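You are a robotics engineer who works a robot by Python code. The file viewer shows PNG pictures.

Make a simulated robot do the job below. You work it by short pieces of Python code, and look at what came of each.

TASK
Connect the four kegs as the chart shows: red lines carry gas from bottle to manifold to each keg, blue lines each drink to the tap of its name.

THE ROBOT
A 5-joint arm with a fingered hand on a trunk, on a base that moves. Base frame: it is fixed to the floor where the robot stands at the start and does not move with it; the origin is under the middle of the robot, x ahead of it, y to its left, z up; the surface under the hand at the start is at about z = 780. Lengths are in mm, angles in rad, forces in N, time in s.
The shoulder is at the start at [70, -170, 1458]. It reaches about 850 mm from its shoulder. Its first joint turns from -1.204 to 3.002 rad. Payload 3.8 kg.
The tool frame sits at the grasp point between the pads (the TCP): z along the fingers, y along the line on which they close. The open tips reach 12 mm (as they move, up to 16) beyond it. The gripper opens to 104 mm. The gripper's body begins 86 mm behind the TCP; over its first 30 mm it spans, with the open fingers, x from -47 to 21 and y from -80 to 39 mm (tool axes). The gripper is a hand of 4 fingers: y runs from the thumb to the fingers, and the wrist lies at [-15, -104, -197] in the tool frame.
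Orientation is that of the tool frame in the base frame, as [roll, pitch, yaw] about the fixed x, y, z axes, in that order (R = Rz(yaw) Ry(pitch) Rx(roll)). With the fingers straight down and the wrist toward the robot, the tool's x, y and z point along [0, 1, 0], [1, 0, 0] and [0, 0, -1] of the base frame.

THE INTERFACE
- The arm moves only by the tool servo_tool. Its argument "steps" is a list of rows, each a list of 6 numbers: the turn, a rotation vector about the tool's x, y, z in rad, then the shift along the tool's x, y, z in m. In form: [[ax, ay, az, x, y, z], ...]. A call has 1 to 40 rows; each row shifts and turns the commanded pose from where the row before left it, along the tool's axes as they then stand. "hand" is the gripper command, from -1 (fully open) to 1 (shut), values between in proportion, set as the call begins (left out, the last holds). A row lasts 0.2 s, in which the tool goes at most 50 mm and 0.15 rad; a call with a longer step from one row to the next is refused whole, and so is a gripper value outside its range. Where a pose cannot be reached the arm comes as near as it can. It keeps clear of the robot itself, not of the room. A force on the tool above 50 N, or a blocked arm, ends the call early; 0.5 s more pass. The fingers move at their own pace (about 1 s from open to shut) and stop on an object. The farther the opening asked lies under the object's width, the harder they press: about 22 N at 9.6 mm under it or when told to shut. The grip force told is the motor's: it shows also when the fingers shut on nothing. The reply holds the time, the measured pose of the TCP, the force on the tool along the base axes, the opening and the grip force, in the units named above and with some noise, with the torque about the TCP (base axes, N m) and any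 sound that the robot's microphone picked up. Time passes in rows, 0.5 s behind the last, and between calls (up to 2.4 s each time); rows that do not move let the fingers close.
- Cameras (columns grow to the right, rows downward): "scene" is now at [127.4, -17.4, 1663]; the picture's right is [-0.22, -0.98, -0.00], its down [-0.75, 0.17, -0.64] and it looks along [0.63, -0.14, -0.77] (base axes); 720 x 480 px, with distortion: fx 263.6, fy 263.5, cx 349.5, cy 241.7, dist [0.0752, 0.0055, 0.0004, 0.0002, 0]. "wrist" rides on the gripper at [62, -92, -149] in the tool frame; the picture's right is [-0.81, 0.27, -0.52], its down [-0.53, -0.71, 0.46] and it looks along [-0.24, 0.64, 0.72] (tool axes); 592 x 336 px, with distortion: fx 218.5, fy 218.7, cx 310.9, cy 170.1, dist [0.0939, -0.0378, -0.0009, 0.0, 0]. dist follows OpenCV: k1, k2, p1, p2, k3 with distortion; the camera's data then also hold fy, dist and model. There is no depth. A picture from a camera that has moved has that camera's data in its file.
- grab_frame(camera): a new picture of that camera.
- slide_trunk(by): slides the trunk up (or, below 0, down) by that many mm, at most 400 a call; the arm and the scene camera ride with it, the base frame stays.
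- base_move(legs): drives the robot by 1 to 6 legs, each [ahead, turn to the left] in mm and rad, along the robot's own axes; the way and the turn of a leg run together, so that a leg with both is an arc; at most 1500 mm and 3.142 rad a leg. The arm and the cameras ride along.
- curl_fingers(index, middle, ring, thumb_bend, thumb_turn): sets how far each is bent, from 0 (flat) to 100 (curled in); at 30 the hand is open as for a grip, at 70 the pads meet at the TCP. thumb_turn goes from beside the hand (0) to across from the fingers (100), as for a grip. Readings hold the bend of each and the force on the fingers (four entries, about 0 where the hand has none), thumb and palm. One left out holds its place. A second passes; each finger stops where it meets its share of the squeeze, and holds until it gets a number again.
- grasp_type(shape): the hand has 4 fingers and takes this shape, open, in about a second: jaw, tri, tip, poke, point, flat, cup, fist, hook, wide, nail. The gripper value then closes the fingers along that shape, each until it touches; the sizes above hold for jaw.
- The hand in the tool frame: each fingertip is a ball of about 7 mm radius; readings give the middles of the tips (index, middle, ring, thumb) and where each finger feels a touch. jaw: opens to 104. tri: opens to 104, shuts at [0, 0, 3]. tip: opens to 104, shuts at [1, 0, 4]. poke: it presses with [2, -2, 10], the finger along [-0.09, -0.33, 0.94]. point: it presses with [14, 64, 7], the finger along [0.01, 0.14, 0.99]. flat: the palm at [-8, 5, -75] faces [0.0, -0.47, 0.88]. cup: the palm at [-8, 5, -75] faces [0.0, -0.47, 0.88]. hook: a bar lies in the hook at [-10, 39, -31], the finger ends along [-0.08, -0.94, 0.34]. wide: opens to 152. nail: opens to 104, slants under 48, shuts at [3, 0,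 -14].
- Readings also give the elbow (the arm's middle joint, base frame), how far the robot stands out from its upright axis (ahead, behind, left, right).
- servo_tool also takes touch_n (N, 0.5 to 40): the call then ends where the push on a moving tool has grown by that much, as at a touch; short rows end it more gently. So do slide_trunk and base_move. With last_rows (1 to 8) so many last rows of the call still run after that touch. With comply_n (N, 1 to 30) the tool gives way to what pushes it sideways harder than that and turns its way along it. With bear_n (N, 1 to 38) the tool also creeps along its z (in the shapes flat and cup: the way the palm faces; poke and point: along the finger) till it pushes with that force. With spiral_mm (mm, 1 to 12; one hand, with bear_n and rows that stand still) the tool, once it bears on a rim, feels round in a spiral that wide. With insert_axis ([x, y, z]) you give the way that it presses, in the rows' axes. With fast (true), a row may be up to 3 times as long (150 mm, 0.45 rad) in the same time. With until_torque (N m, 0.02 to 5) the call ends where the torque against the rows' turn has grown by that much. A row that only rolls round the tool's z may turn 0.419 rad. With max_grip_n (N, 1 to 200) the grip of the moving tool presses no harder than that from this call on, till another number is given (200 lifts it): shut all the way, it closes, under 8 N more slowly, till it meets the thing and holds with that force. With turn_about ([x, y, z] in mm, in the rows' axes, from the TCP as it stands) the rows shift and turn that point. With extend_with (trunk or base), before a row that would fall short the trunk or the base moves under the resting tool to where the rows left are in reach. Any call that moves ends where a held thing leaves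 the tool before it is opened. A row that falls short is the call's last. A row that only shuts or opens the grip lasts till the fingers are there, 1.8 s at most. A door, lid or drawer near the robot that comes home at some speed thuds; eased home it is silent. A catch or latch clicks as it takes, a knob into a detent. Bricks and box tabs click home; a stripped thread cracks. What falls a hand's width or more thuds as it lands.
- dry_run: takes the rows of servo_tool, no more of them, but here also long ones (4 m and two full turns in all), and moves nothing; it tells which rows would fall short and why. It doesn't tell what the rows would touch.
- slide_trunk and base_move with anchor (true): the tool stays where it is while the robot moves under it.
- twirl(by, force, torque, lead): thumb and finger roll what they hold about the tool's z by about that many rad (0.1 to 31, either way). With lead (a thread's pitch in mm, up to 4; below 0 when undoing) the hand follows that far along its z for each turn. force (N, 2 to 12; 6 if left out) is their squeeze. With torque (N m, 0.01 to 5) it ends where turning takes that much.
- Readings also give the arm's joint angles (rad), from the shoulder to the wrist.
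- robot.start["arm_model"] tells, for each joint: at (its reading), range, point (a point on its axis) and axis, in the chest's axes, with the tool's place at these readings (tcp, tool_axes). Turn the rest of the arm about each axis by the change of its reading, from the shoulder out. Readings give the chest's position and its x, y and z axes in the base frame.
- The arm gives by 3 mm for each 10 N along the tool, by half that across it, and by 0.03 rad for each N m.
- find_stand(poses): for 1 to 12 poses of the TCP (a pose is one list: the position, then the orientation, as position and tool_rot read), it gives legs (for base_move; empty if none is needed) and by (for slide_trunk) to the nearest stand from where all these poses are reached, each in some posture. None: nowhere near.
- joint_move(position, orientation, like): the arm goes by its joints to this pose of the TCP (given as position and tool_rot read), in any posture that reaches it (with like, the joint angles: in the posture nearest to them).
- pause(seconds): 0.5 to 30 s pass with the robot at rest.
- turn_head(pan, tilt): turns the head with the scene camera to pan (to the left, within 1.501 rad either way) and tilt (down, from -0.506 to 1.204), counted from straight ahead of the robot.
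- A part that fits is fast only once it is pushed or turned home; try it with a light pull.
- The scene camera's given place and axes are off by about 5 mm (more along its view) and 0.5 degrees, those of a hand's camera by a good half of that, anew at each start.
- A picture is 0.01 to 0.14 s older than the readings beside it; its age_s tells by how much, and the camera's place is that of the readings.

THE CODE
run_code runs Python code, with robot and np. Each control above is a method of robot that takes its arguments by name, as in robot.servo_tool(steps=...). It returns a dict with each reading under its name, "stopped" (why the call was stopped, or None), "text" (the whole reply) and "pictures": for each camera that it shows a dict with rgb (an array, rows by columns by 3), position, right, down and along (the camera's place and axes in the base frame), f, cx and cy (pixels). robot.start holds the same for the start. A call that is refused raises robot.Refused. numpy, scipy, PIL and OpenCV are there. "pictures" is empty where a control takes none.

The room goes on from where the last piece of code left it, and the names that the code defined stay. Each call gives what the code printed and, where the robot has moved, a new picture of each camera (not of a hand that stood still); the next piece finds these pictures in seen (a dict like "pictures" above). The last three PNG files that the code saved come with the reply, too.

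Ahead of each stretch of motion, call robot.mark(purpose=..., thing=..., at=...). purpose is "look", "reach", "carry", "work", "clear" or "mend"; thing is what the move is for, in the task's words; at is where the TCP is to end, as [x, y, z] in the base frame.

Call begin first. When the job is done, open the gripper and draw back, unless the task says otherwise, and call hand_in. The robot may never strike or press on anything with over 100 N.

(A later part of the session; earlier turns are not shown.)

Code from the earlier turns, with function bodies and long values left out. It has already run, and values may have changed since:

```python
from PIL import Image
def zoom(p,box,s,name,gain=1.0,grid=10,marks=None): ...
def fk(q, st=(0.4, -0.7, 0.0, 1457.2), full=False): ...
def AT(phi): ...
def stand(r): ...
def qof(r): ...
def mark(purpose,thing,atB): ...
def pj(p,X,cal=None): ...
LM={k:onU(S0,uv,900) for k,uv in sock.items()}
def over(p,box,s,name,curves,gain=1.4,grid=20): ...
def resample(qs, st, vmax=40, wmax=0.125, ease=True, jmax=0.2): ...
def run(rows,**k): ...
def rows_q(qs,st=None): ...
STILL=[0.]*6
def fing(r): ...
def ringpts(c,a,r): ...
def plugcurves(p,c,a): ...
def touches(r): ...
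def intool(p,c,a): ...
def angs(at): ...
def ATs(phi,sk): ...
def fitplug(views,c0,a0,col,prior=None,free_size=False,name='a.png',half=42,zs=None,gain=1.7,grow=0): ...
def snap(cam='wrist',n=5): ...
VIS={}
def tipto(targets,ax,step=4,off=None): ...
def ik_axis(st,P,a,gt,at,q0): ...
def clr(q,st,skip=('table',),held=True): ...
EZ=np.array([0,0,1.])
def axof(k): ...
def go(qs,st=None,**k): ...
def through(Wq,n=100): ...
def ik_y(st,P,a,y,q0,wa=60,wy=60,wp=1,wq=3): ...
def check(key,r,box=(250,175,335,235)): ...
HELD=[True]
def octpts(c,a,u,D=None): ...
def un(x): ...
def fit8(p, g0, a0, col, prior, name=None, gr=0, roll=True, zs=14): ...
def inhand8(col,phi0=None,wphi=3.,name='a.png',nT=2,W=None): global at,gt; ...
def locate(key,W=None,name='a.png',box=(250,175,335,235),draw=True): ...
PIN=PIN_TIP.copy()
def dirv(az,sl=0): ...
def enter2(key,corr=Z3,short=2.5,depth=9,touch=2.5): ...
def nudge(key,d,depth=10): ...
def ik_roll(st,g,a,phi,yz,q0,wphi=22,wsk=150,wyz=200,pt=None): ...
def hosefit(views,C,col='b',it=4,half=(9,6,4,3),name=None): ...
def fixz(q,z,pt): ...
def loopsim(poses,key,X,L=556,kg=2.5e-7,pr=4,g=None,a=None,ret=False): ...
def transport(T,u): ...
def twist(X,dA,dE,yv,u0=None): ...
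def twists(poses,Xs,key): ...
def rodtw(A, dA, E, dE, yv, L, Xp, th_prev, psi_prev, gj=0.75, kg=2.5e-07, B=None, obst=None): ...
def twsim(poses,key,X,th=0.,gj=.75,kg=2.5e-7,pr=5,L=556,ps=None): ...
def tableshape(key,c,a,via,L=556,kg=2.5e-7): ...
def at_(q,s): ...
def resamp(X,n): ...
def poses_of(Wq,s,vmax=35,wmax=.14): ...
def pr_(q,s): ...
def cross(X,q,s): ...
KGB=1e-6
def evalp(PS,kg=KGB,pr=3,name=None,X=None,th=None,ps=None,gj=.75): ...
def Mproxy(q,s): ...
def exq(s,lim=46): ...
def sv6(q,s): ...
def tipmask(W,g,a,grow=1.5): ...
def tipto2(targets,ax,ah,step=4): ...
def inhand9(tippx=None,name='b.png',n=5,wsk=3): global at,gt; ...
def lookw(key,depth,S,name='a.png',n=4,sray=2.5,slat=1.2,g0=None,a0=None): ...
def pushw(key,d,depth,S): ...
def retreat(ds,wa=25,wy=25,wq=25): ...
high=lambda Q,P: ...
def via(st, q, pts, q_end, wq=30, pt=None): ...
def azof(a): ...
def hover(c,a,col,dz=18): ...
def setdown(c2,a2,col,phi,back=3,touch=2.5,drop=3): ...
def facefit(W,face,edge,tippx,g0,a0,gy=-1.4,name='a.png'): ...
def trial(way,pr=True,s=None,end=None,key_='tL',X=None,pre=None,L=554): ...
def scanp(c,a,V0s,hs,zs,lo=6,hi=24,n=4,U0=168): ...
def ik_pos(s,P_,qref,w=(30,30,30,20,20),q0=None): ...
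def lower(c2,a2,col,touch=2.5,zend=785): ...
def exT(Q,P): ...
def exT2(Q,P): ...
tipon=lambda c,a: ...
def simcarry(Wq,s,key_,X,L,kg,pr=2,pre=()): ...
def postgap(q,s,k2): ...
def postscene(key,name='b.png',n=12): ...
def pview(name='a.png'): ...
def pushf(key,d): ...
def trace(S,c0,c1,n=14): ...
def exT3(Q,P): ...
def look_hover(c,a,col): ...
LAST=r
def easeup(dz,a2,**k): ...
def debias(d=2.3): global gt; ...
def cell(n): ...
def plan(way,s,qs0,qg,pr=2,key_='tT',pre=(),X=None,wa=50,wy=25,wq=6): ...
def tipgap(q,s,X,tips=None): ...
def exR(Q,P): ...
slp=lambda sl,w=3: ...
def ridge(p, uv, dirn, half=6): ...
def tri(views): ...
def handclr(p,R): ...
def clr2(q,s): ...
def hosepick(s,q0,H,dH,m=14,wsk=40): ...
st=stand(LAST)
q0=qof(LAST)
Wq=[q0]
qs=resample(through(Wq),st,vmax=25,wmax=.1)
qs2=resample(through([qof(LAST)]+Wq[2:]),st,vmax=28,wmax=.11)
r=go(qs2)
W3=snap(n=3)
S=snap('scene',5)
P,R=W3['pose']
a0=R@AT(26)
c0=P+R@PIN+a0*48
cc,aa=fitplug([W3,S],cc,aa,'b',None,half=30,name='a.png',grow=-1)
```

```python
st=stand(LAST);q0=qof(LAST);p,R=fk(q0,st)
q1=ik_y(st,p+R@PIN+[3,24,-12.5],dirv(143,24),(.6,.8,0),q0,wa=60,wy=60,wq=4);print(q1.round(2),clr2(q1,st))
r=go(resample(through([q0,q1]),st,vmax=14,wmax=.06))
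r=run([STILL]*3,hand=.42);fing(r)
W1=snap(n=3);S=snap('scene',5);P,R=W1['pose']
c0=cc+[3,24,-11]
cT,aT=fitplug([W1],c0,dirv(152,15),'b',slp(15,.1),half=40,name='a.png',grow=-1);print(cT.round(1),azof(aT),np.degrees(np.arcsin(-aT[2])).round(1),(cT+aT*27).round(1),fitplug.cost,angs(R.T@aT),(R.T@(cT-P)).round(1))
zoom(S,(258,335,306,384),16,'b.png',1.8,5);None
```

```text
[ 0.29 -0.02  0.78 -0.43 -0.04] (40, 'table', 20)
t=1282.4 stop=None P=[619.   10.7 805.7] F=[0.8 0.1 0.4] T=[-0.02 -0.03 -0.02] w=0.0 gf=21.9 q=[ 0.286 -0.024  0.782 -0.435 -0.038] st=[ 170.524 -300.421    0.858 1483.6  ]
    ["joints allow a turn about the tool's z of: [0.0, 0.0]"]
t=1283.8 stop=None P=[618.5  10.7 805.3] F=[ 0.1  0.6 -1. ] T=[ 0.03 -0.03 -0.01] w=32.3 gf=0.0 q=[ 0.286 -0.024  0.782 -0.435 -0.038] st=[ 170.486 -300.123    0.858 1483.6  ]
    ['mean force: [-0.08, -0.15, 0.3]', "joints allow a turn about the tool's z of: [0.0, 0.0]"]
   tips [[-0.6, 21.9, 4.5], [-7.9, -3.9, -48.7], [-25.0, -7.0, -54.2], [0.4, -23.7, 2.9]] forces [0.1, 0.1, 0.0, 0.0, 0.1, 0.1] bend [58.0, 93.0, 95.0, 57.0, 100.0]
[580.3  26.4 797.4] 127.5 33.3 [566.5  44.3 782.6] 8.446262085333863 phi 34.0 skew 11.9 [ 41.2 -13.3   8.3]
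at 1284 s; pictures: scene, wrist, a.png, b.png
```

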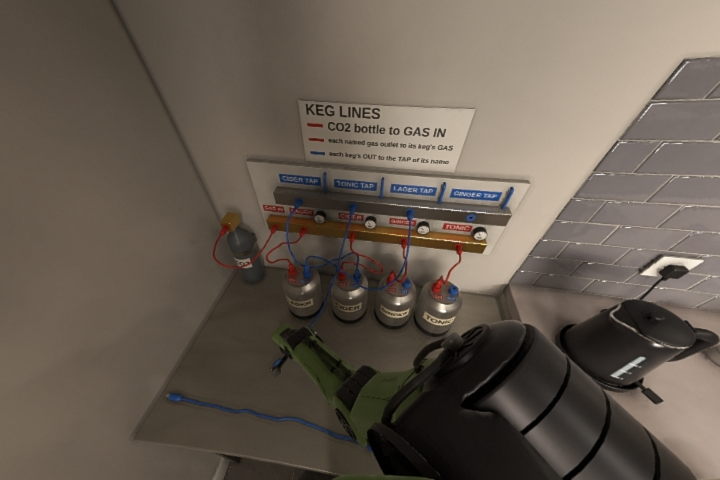

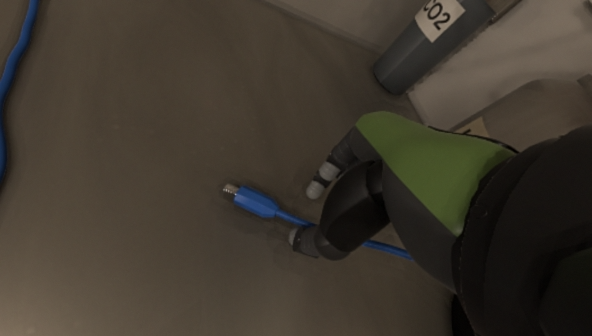

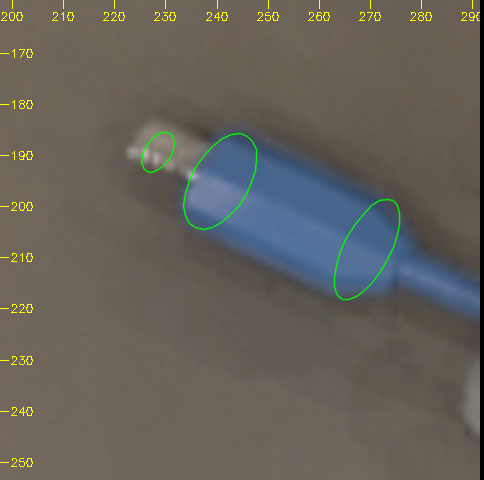

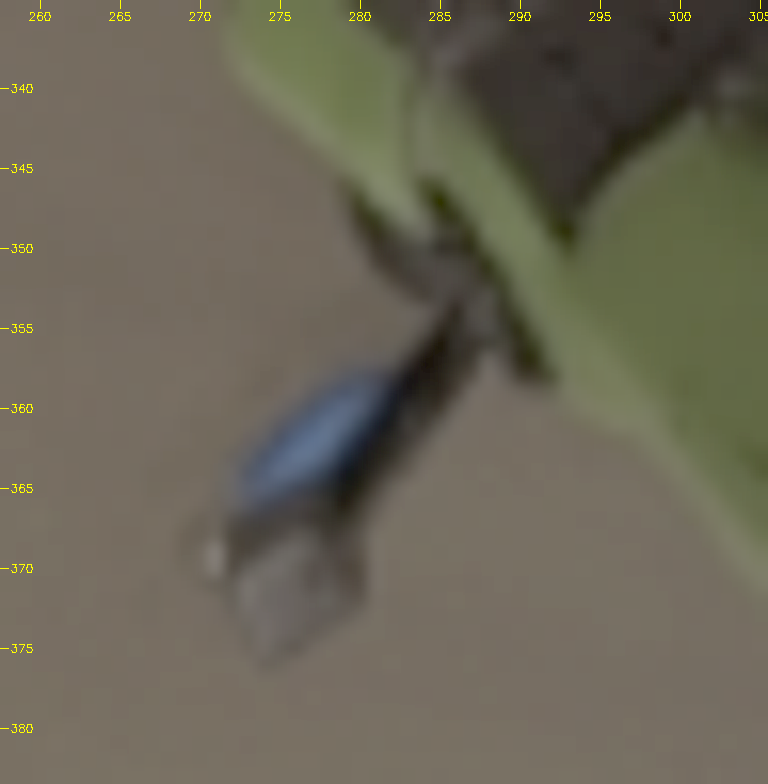

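```python
ims=[]
for sl in (10,17,24,31):
    c,a=fitplug([W1],cT,dirv(132,sl),'b',slp(sl),half=40,name=None,grow=-1);print(sl,c.round(1),azof(a),round(fitplug.cost,2),(R.T@(c-P)).round(1),angs(R.T@a),'scene tip',pj(S,c+a*27).round(1))
    ims.append(over(W1,(215,175,315,235),6,None,plugcurves(W1,c,a)+[np.array([c,c-a*70])],1.8,10))
Image.fromarray(np.vstack([np.hstack(ims[:2]),np.hstack(ims[2:])])).save('a.png')
hwq=np.array([ridge(W1,uv,(-.3,.95),6) for uv in ((372,243),(390,249),(408,255))]);print(hwq.round(1))
zoom(S,(290,290,340,345),14,'b.png',1.8,5);None
```

```text
10 [581.4  28.1 793. ] 140.5 17.1 [ 41.4 -11.2  12.7] phi 10.1 skew 0.9 scene tip [270.6 369.6]
17 [581.9  28.1 792.5] 136.5 12.35 [ 41.  -10.9  13.2] phi 17.1 skew 4.8 scene tip [270.9 369.3]
24 [581.5  27.5 793.9] 133.1 9.5 [ 40.9 -11.6  11.8] phi 24.2 skew 7.8 scene tip [271.3 369. ]
31 [580.6  26.7 796.6] 129.0 7.96 [ 41.1 -12.9   9.1] phi 31.6 skew 10.9 scene tip [271.7 368.6]
[[371.6 244.3]
 [389.9 249.3]
 [407.7 256.1]]
at 1284 s; pictures: a.png, b.png
```

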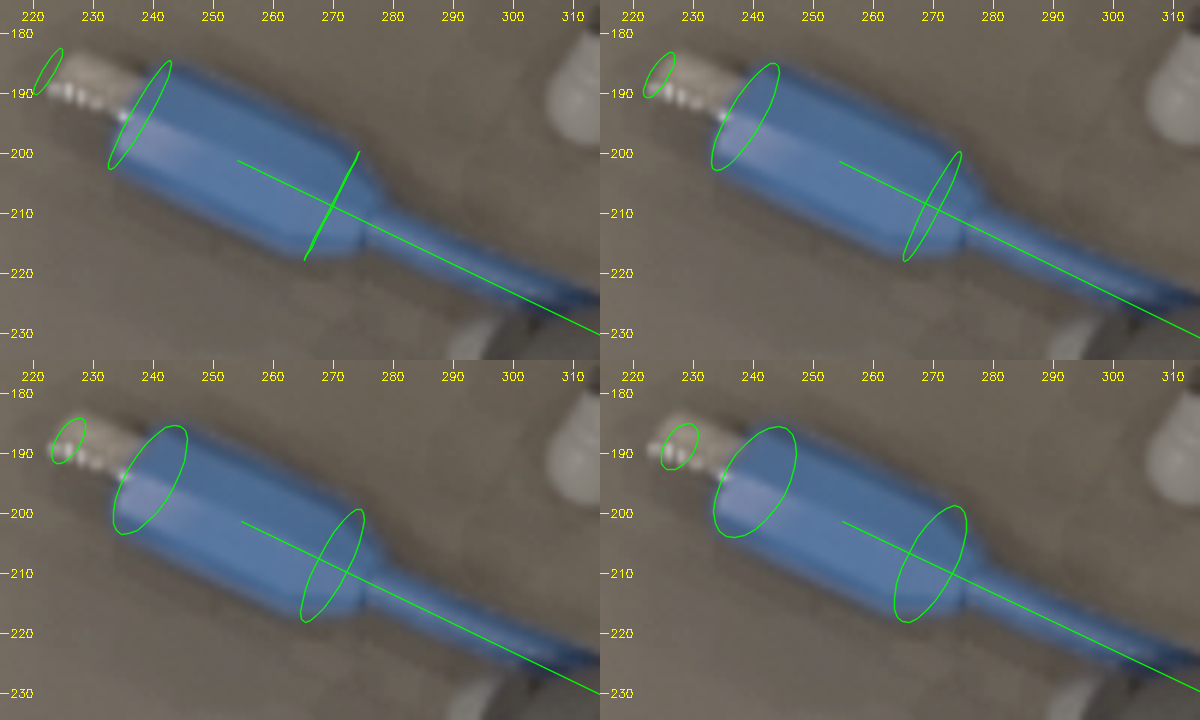

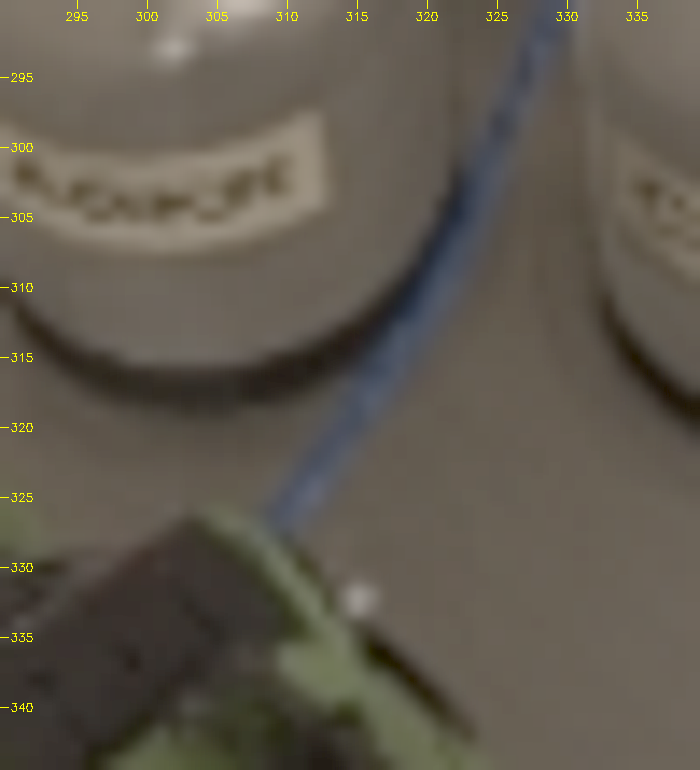

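```python
cT,aT=np.array([581.7,27.8,793.]),dirv(135,21)
st=stand(LAST);q0=qof(LAST);pm,Rm=W1['pose'];pf,Rf=fk(q0,st);off=(pf+Rf@PIN)-(pm+Rm@PIN);print(off.round(1))
q1=ik_roll(st,cT-aT*32+off-EZ*1.5,aT,25,0,q0,wphi=20,wyz=150);q2=ik_roll(st,cT-aT*2.5+off-EZ*.5,aT,25,0,q1,wphi=20,wyz=150)
for q in (q1,q2): R_=fk(q,st)[1];print(q.round(2),angs(R_.T@aT),R_[:,1].round(3),fk(q,st)[0].round(1),clr2(q,st))
mark('mend','the free plug of the blue TONIC line: pinch it anew',fk(q2,st)[0])
r=go(resample(through([q0,q1,q2]),st,vmax=13,wmax=.06),hand=.46);fing(r)
W2=snap(n=3);P,R=W2['pose'];ims=[]
for sl in (14,21,28):
    c,a=fitplug([W2],cT,dirv(135,sl),'b',slp(sl),half=34,name=None,grow=-2);g_,a_=intool(W2,c,a);print(sl,c.round(1),azof(a),round(fitplug.cost,2),g_.round(1),angs(a_),'offset',round((g_[2]-3.3)*a_[0]-(g_[0]-.3)*a_[2],1))
    ims.append(over(W2,(262,180,335,240),6,None,plugcurves(W2,c,a),1.8,10))
Image.fromarray(np.hstack(ims)).save('a.png')
c,a=fitplug([W1,W2],cT,aT,'b',slp(21,.3),half=34,name='b.png',grow=-2);g_,a_=intool(W2,c,a);print(c.round(1),azof(a),np.degrees(np.arcsin(-a[2])).round(1),round(fitplug.cost,2),g_.round(1),angs(a_),touches(r))
```

```text
[-0.4 -0.3 -0.3]
[ 0.21 -0.03  0.88 -0.44  0.1 ] phi 26.2 skew 0.0 [0.707 0.707 0.   ] [603.2   6.3 805.9] (39, 'table', 20)
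[ 0.25 -0.07  0.77 -0.37  0.11] phi 28.4 skew 0.0 [0.706 0.708 0.   ] [583.9  25.7 796.3] (28, 'table', 20)
t=1285.8 stop=None P=[584.   25.7 797.8] F=[ 0.2 -0.5  0.4] T=[0.01 0.02 0.01] w=26.1 gf=0.1 q=[ 0.25  -0.066  0.773 -0.363  0.108] st=[ 170.474 -300.024    0.858 1483.6  ]
    ["joints allow a turn about the tool's z of: [0.0, 0.0]"]
   tips [[1.3, 21.0, 3.8], [-8.1, -3.5, -47.9], [-25.0, -6.2, -55.6], [-0.4, -21.5, 3.2]] forces [0.1, 0.0, 0.0, 0.0, 0.0, 0.1] bend [58.0, 93.0, 95.0, 60.0, 100.0]
14 [580.7  28.9 791.5] 138.4 4.13 [ 3.6 -0.1  5.4] phi 21.4 skew -3.1 offset 0.8
21 [580.4  28.1 792.9] 133.7 3.13 [ 3.4 -0.8  4. ] phi 28.4 skew 1.3 offset -0.9
28 [579.3  27.2 795.3] 128.9 2.87 [ 3.9 -2.2  1.6] phi 35.6 skew 5.4 offset -3.4
[581.1  27.8 793.5] 133.2 23.9 17.38 [ 2.8 -0.5  3.3] phi 31.3 skew 1.7 []
at 1286 s; pictures: scene, wrist, a.png, b.png
```

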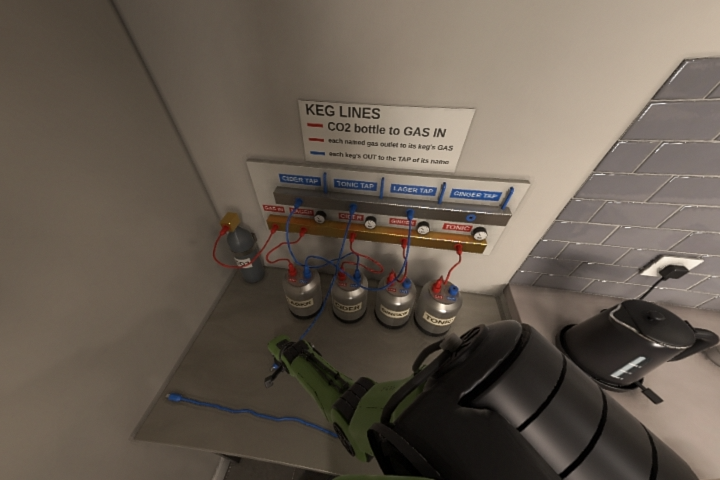

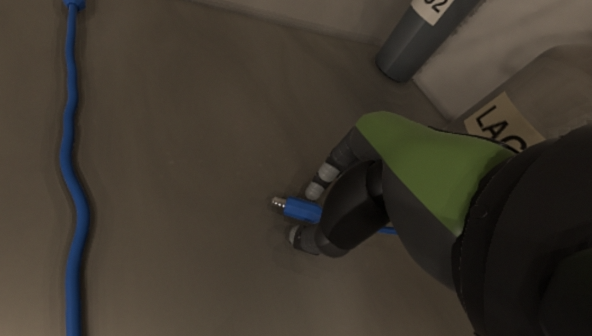

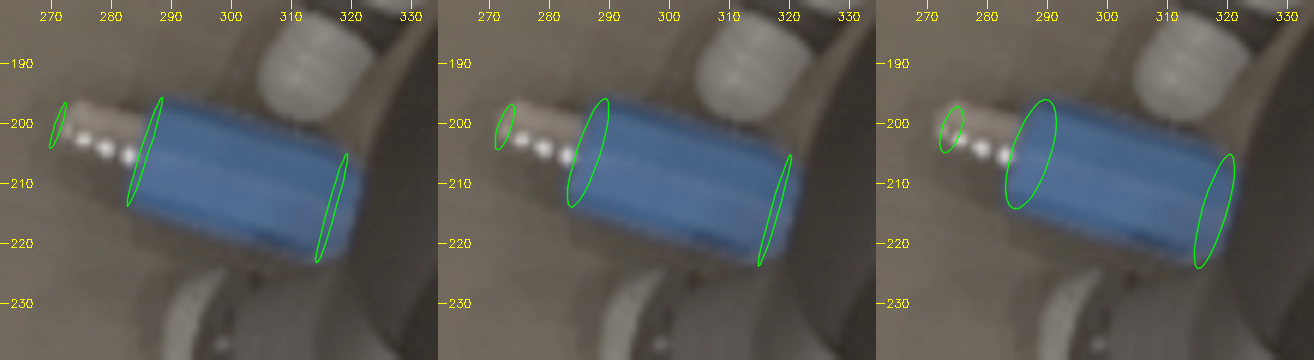

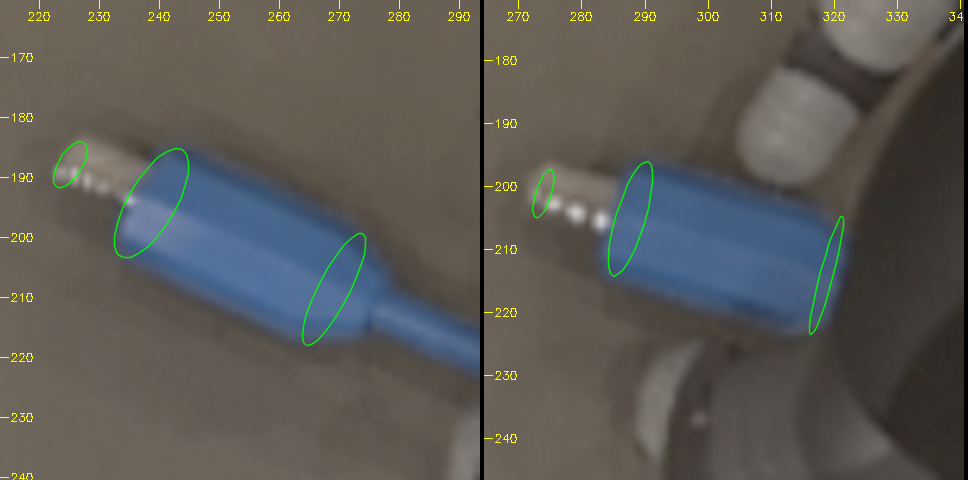

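```python
r=run([STILL]*5,hand=1);fing(r);HELD[0]=True
gt,at=np.array([3.,-.5,5.5]),ATs(28,0);inhand8('b',28,2.5,name='b.png',nT=0)
```

```text
t=1287.6 stop=None P=[583.9  25.4 797.6] F=[-0.3 -0.5 -0.4] T=[-0.02 -0.03  0.01] w=7.4 gf=21.6 q=[ 0.25  -0.066  0.773 -0.363  0.108] st=[ 170.486 -300.123    0.858 1483.6  ]
    ['mean force: [0.26, -0.04, -0.05]', 'touch: [[0.5, 7.1, 4.2], -, -, [-0.5, -8.4, 3.7]]', "joints allow a turn about the tool's z of: [0.0, 0.0]"]
   tips [[0.3, 10.3, 4.2], [-8.3, -3.1, -55.6], [-25.1, -7.0, -63.5], [-0.5, -13.9, 2.8]] forces [21.0, 0.1, 0.1, 0.0, 21.1, 0.1] bend [66.0, 99.0, 100.0, 65.0, 100.0]
   in hand [ 2.6 -0.9  6.3] phi 28.3 skew 0.2 offset 1.5 ym -1.0 cost 9.9 tip px [272.  202.5] 21.0 [0.3, 10.3, 4.2] [-0.5, -13.9, 2.8]
at 1288 s; pictures: scene, wrist, b.png
```

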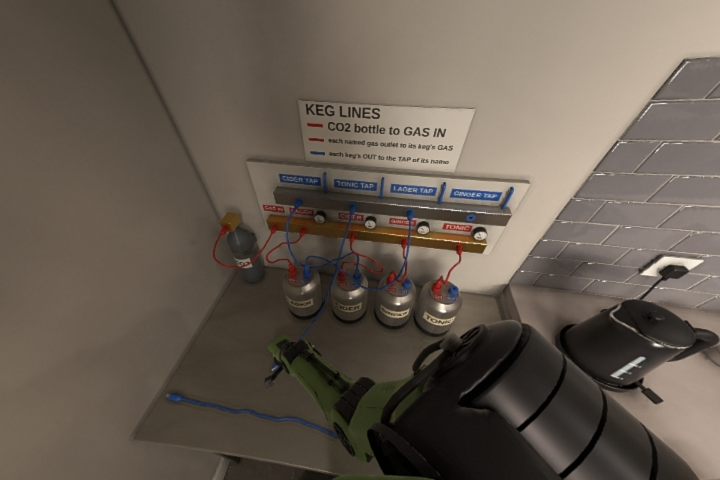

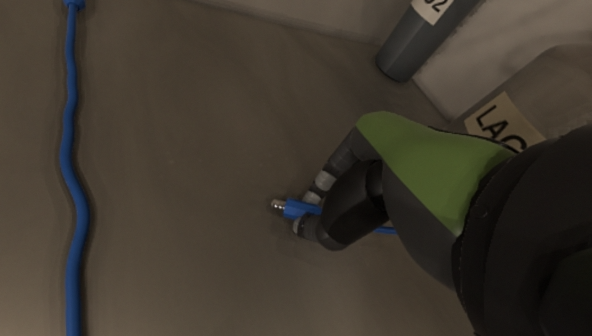

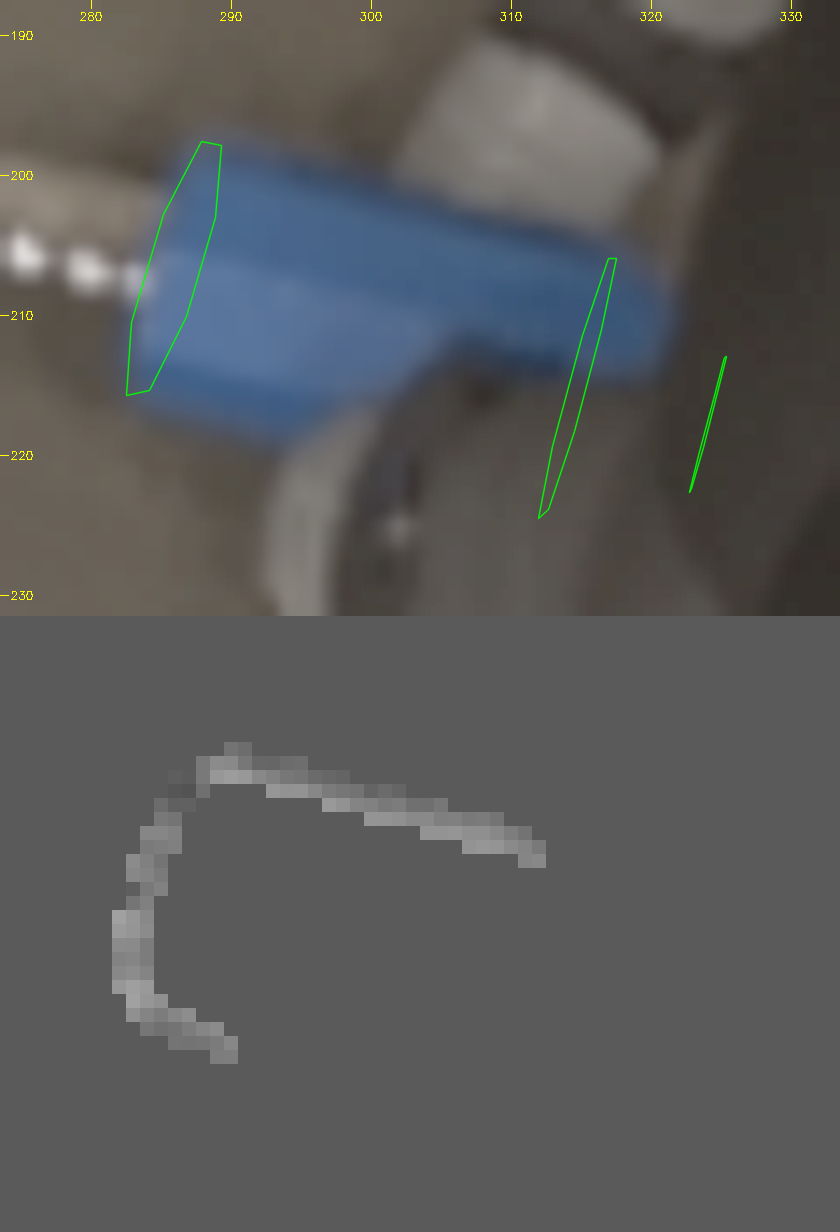

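```python
gt,at=np.array([3.,-1.2,5.3]),ATs(28,0)
st=stand(LAST);q0=qof(LAST);key='kTo';sH=st
XB2=tableshape('tT',cT,aT,[[790,-150,1120],[730,-110,950],[660,-50,870]],L=554,kg=KGB);X0=resamp(XB2,24)
qg,e=ik_axis(st,LM[key]+EZ*43,-EZ,gt,ATs(25,-1),[-.6,1.05,.7,1.25,-.4])
WAY=[((572,0,826),(-.7,.55,-.45),(.6,.8,0),.03),((545,-80,840),(-.75,.3,-.6),(.3,.95,0),.1),((526,-200,842),(-.75,-.0,-.66),(0,1,0),.22),((556,-345,846),(-.6,-.33,-.73),(-.2,.93,-.3),.4),((632,-472,872),(-.4,-.4,-.82),(-.3,.9,-.3),.6),((702,-553,948),(-.2,-.35,-.92),(-.3,.9,-.3),.8),((770,-554,1037),(-.05,-.2,-1),(-.4,.9,-.2),1)]
A=plan(WAY,st,q0,qg,pr=0,wq=15);Wq=A[0]
qs=resample(through(Wq[:6]),st,vmax=32,wmax=.12);print(len(qs),min(clr(q,st,())[:2] for q in qs[2:]),qg.round(2))
mark('carry','the blue TONIC line to the TONIC keg OUT post',fk(qg,st)[0])
r=go(qs);fing(r)
if not r['stopped']: inhand8('b',26,4,name='b.png',nT=0)
```

```text
len 554
My [11, 20, 26, 29, 32, 34, 36, 38, 38, 37, 34, 32, 31, 30, 29, 29, 30, 30, 29, 28, 28, 28, 28, 30, 31, 33, 35, 37, 39, 41, 43, 42, 39, 30, 19, 5]
21 (31, 'self') [-0.56  1.03  0.68  1.29 -0.41]
t=1292.1 stop=None P=[ 632.6 -469.7  877.8] F=[ 1.2  0.9 -0.8] T=[0.02 0.02 0.  ] w=7.4 gf=21.8 q=[-0.876  0.749  1.459  0.182 -0.482] st=[ 170.611 -300.309    0.858 1483.6  ]
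    ['touch: [[1.2, 7.1, 3.3], -, -, [0.3, -9.5, 2.8]]', "joints allow a turn about the tool's z of: [0.0, 0.0]"]
   tips [[0.3, 10.3, 4.2], [-7.7, -3.3, -58.8], [-24.6, -4.1, -66.3], [-0.5, -13.9, 2.8]] forces [20.6, 0.0, 0.0, 0.0, 20.7, 0.1] bend [66.0, 100.0, 100.0, 65.0, 100.0]
   in hand [ 3.1 -1.2  4.6] phi 29.9 skew -1.0 offset -0.3 ym -1.2 cost 9.9 tip px [271.9 202.8] 20.6 [0.3, 10.3, 4.2] [-0.5, -13.9, 2.8]
at 1292 s; pictures: scene, wrist, b.png
```

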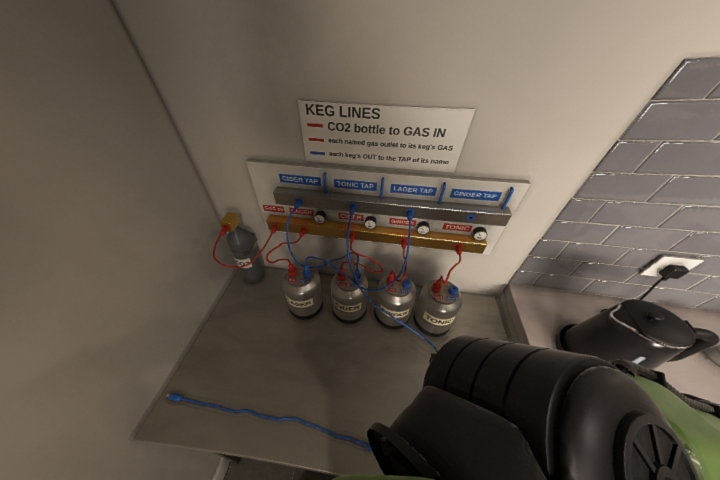

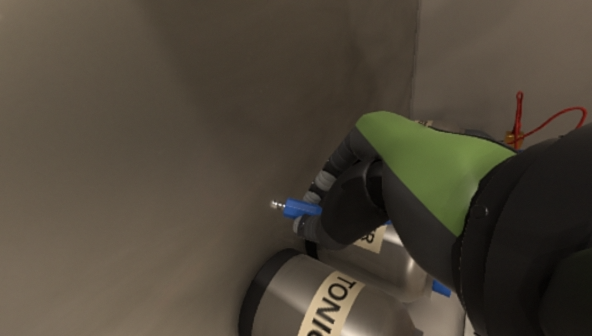

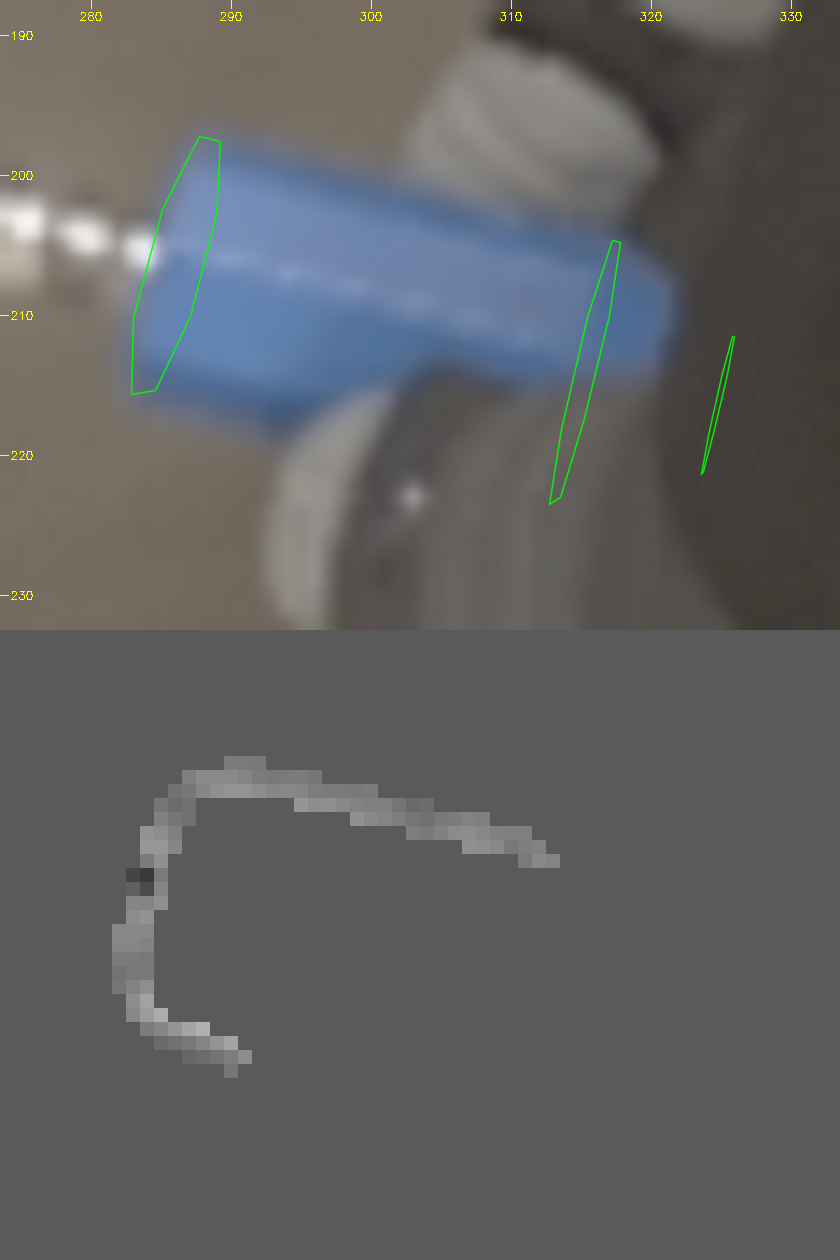

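```python
gt,at=np.array([3.2,-1.3,4.8]),ATs(28.5,-.5)
qg,e=ik_axis(st,LM[key]+EZ*43,-EZ,gt,ATs(27.5,-1),qg)
qs=resample(through([qof(LAST),Wq[6],Wq[7],qg]),st,vmax=28,wmax=.11);print(len(qs),min(clr(q,st,())[:2] for q in qs),qs[:,3].max())
r=go(qs);fing(r)
if not r['stopped']: inhand8('b',28,4,name='b.png',nT=0);locate(key)
```

```text
14 (25, 'x6') 1.3219082185938762
t=1295.2 stop=None P=[ 816.1 -509.9 1036.9] F=[-0.2  0.1 -0.3] T=[-0.01  0.01  0.01] w=7.3 gf=21.9 q=[-0.59   1.049  0.705  1.258 -0.374] st=[ 170.723 -300.396    0.858 1483.6  ]
    ['touch: [[1.3, 6.5, 4.6], -, -, [1.4, -9.4, 3.4]]', "joints allow a turn about the tool's z of: [0.175, -0.175]"]
   tips [[0.3, 10.3, 4.2], [-7.7, -3.3, -58.8], [-24.6, -4.1, -66.3], [-0.5, -13.9, 2.8]] forces [20.5, 0.0, 0.0, 0.1, 20.6, 0.0] bend [66.0, 100.0, 100.0, 65.0, 100.0]
   in hand [ 3.1 -1.2  4.3] phi 33.5 skew 0.4 offset -0.8 ym -1.4 cost 11.3 tip px [272.6 203.1] 20.5 [0.3, 10.3, 4.2] [-0.5, -13.9, 2.8]
post [ 0.822 -3.104  0.593  0.002 -0.001 -0.001  0.078 -0.35 ] 5.9
   tip-sock [ 0.7  2.1 14.2] along 2.1 across -0.5 axis [ 0.081  0.077 -0.994] ray [ 0.5   0.81 -0.3 ] local [ 1.  -3.1  1. ]
at 1295 s; pictures: scene, wrist, b.png, a.png
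```

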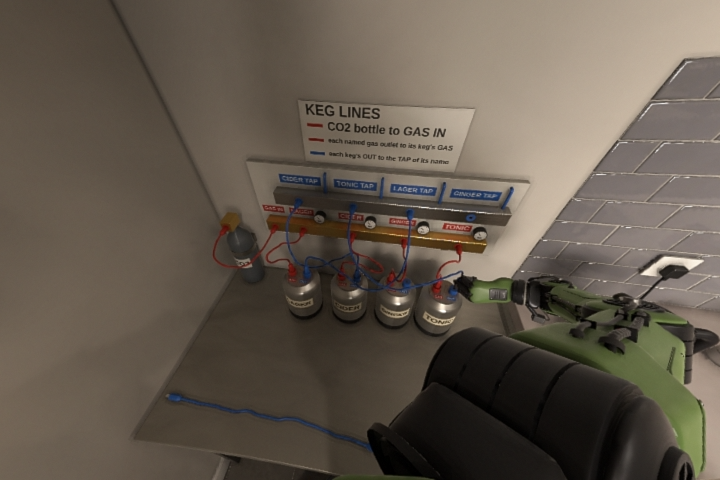

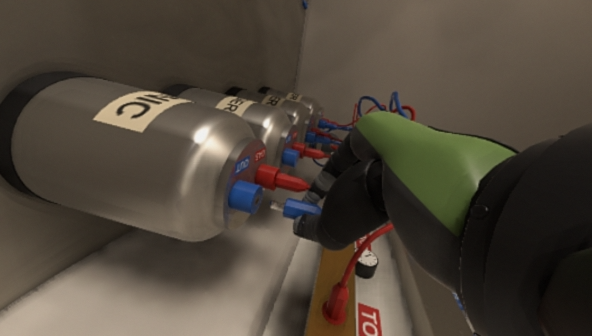

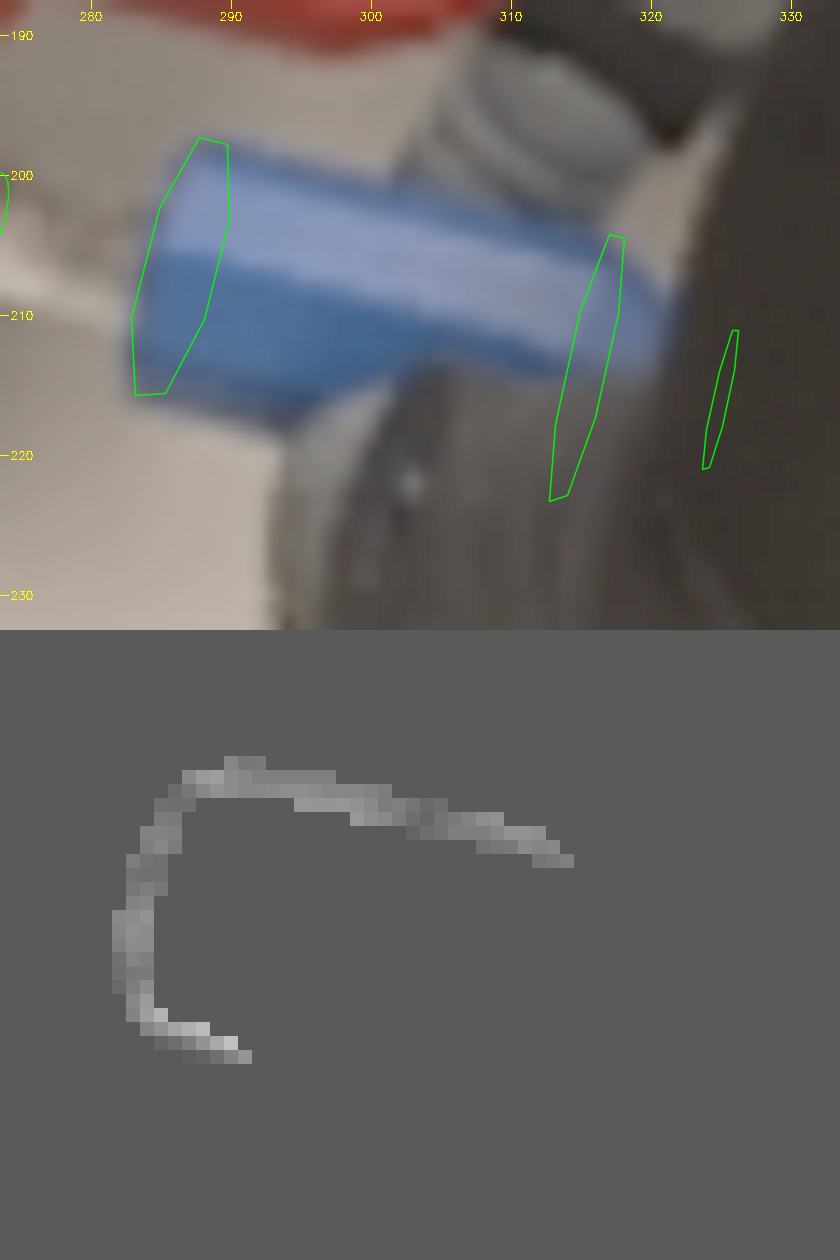

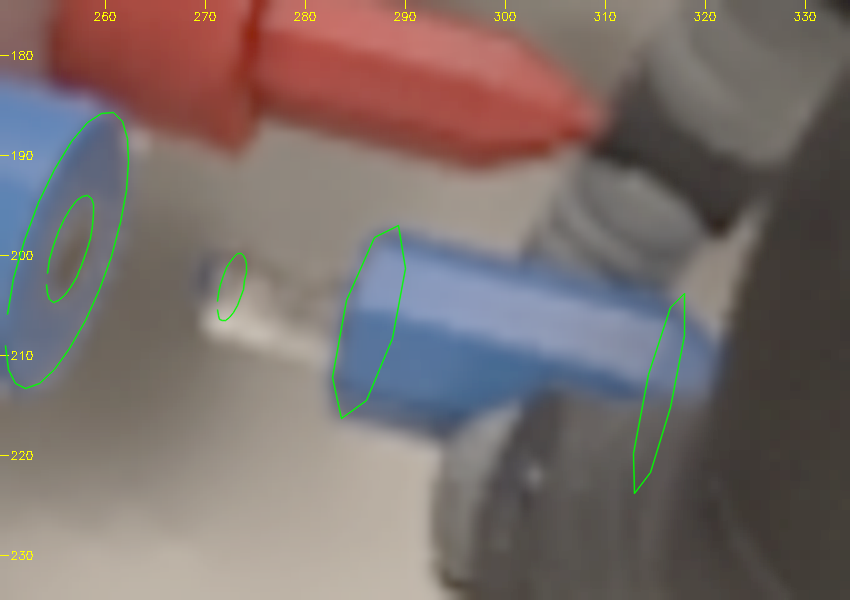

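```python
W=VIS['W'];P,R=W['pose'];S=snap('scene',12);ims=[];ims2=[]
for ph in (20,26,32):
    g_,a_=fit8(W,gt,ATs(ph,0),'b',lambda g,a:[(g[1]+1.4)/.25,(np.degrees(np.arctan2(a[2],a[0]))-ph)/.3],None);print(ph,g_.round(1),angs(a_),round(fit8.cost,1),pj(W,P+R@(g_+a_*27)).round(1))
    X=octpts(P+R@g_,R@a_,R[:,1]);ims.append(over(W,(262,188,326,228),7,None,[X[list(range(i,i+8))+[i]] for i in(0,8)]+[ringpts(P+R@(g_+a_*27),R@a_,3)],1.8,10))
    cc=P+R@g_+LM[key]-VIS['S'];uv=pj(S,cc);b=(int(uv[0])-14,int(uv[1])-12,int(uv[0])+14,int(uv[1])+22);X=octpts(cc,R@a_,R[:,1])
    ims2.append(over(S,b,16,None,[X[list(range(i,i+8))+[i]] for i in(0,8,16)]+[ringpts(LM[key],EZ,12.3),ringpts(cc+R@a_*27,R@a_,3)],1.7,5))
Image.fromarray(np.vstack([np.hstack(ims),np.hstack(ims2)])).save('a.png')
```

```text
20 [ 4.2 -1.1  5.3] phi 20.2 skew -7.2 28.1 [269.5 202.4]
26 [ 3.6 -1.2  4.7] phi 26.1 skew -3.8 17.7 [270.8 202.7]
32 [ 3.2 -1.3  4.2] phi 32.1 skew -0.3 11.2 [272.3 203. ]
at 1295 s; pictures: a.png
```

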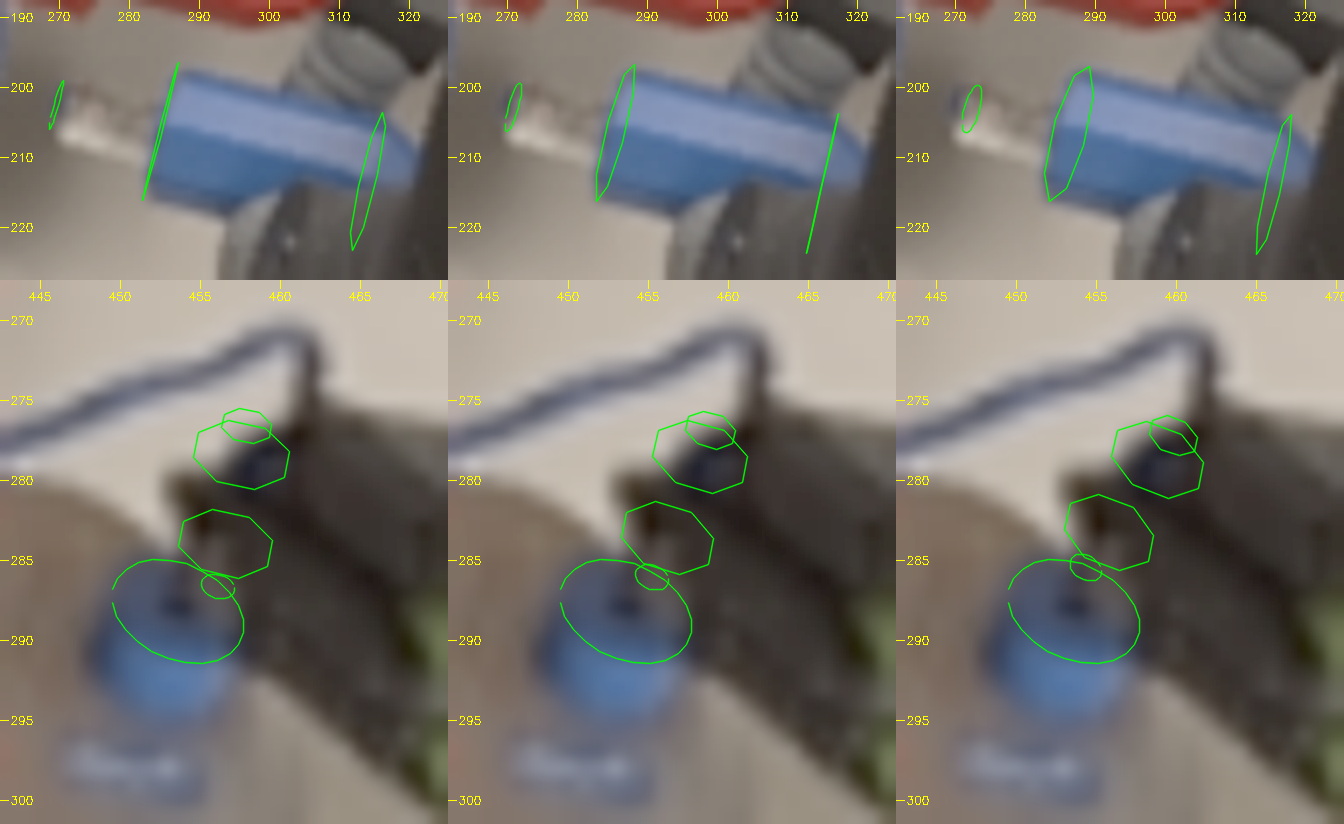

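```python
gt,at=np.array([3.25,-1.3,4.3]),ATs(31,-.8);debias(1.2);locate(key,draw=False)
ax=axof(key);qs=tipto([LM[key]-ax*3.5+VIS['rd']*1.0],ax,5);mark('work','the blue TONIC plug into the TONIC keg OUT post',fk(qs[-1],stand(LAST))[0]+ax*15)
r=run(rows_q(qs));inhand8('b',31,2.,name=None,nT=0);debias(1.2);locate(key);postscene(key)
```

```text
post [ 0.822 -3.104  0.593  0.002 -0.001 -0.001  0.078 -0.35 ] 5.9
   tip-sock [-0.6 -0.1 14.1] along -0.4 across -0.5 axis [ 0.053  0.036 -0.998] ray [ 0.5   0.81 -0.3 ] local [ 1.  -3.1  1. ]
t=1296.4 stop=None P=[ 820.  -507.8 1026.2] F=[-0.6 -0.1  0.3] T=[-0.02  0.01  0.02] w=7.3 gf=22.3 q=[-0.616  1.061  0.766  1.155 -0.318] st=[ 170.723 -300.396    0.858 1483.6  ]
    ['touch: [[0.7, 6.9, 3.4], -, -, [1.3, -8.8, 3.0]]', "joints allow a turn about the tool's z of: [0.0, -0.349]"]
   in hand [ 3.1 -1.   4.8] phi 33.6 skew -0.1 offset -0.3 ym -1.1 cost 13.7 tip px [272.4 203.4] 20.6 [0.3, 10.3, 4.2] [-0.5, -13.9, 2.8]
post [ 0.873 -2.293  2.024  0.003 -0.001 -0.001  0.079 -0.226] 4.9
   tip-sock [2.3 2.3 2.7] along 3.1 across 0.6 axis [ 0.034  0.031 -0.999] ray [ 0.52  0.8  -0.31] local [ 1.1 -2.2  2.6]
px/mm along [-0.31 -0.18] across [ 0.15 -0.2 ]
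at 1297 s; pictures: scene, wrist, a.png, b.png
```

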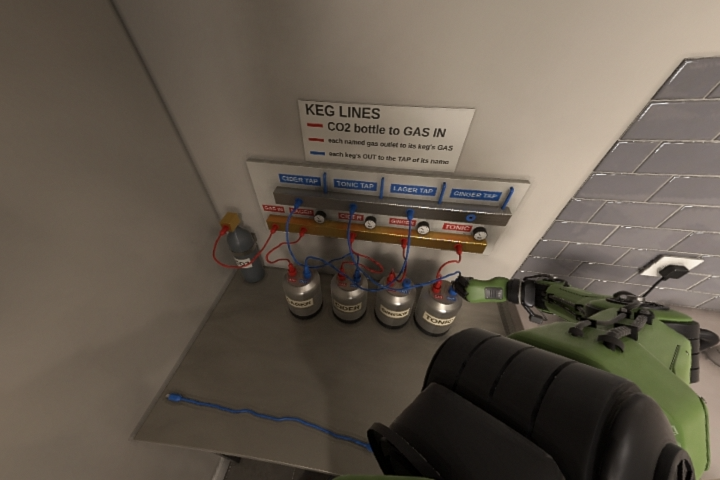

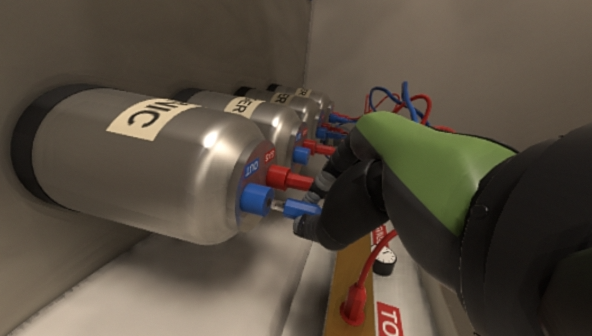

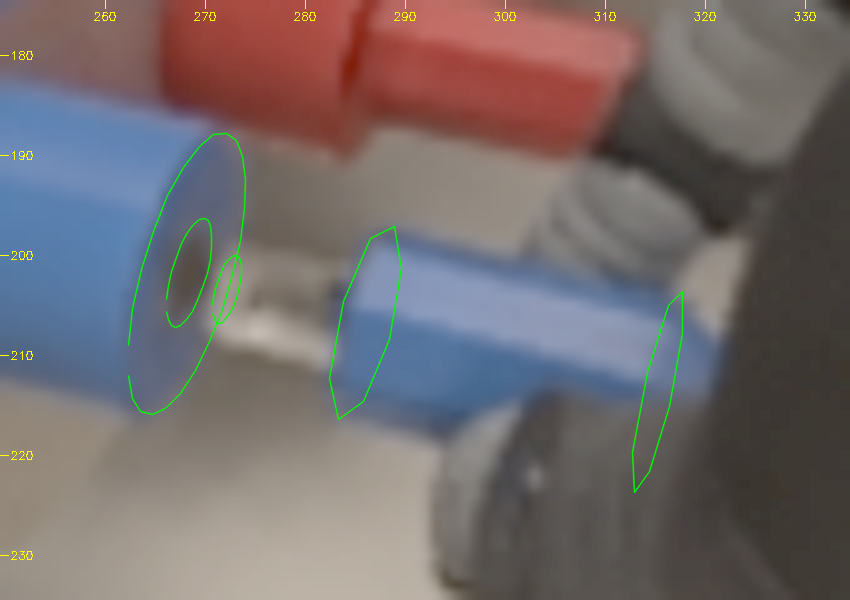

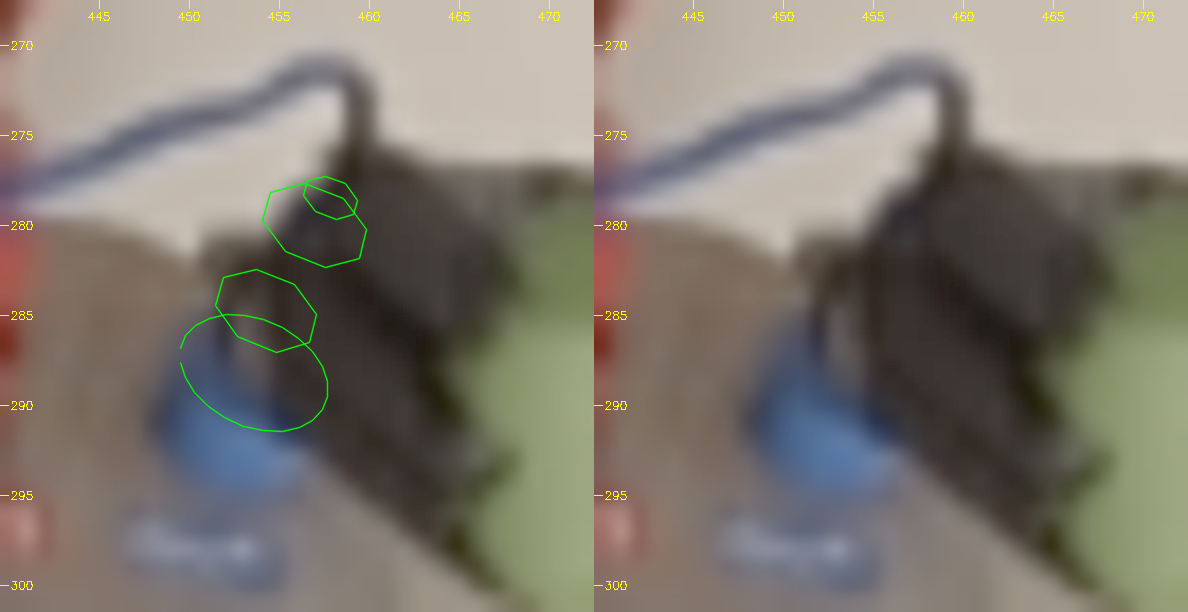

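```python
at=ATs(32,-.6);locate(key,draw=False)
r=enter2(key,corr=VIS['rd']*1.5-VIS['lat']*.9,short=2.)
F,M=check(key,r);pview('b.png')
```

```text
post [ 0.872 -2.294  2.022  0.003 -0.001 -0.001  0.079 -0.226] 4.9
   tip-sock [1.7 1.7 2.6] along 2.4 across 0.4 axis [ 0.012  0.01  -1.   ] ray [ 0.52  0.8  -0.31] local [ 1.1 -2.2  2.6]
t=1298.8 stop=stopped in row 7: the force on the tool changed by as much as was asked; the commanded pose now lies on the row's line, as far along as the tool got P=[ 818.8 -506.6 1021.8] F=[ 0.4  1.  -0.4] T=[ 0.02 -0.06  0.01] w=7.3 gf=22.5 q=[-0.62   1.058  0.78   1.129 -0.309] st=[ 170.797 -300.185    0.858 1483.5  ]
    ['touch: [[1.6, 6.5, 4.2], -, -, [0.4, -9.1, 3.1]]', "joints allow a turn about the tool's z of: [0.0, -0.349]", "stopped in row 7: the force on the tool changed by as much as was asked; the commanded pose now lies on the row's line, as far along as the tool got"]
   depth 1.8
   F [0.7 1.1 0.1] M [-30. -27. -15.] [] tip-sock [ 0.1  2.  -2.2] 20.6
at 1299 s; pictures: scene, wrist, a.png, b.png
```

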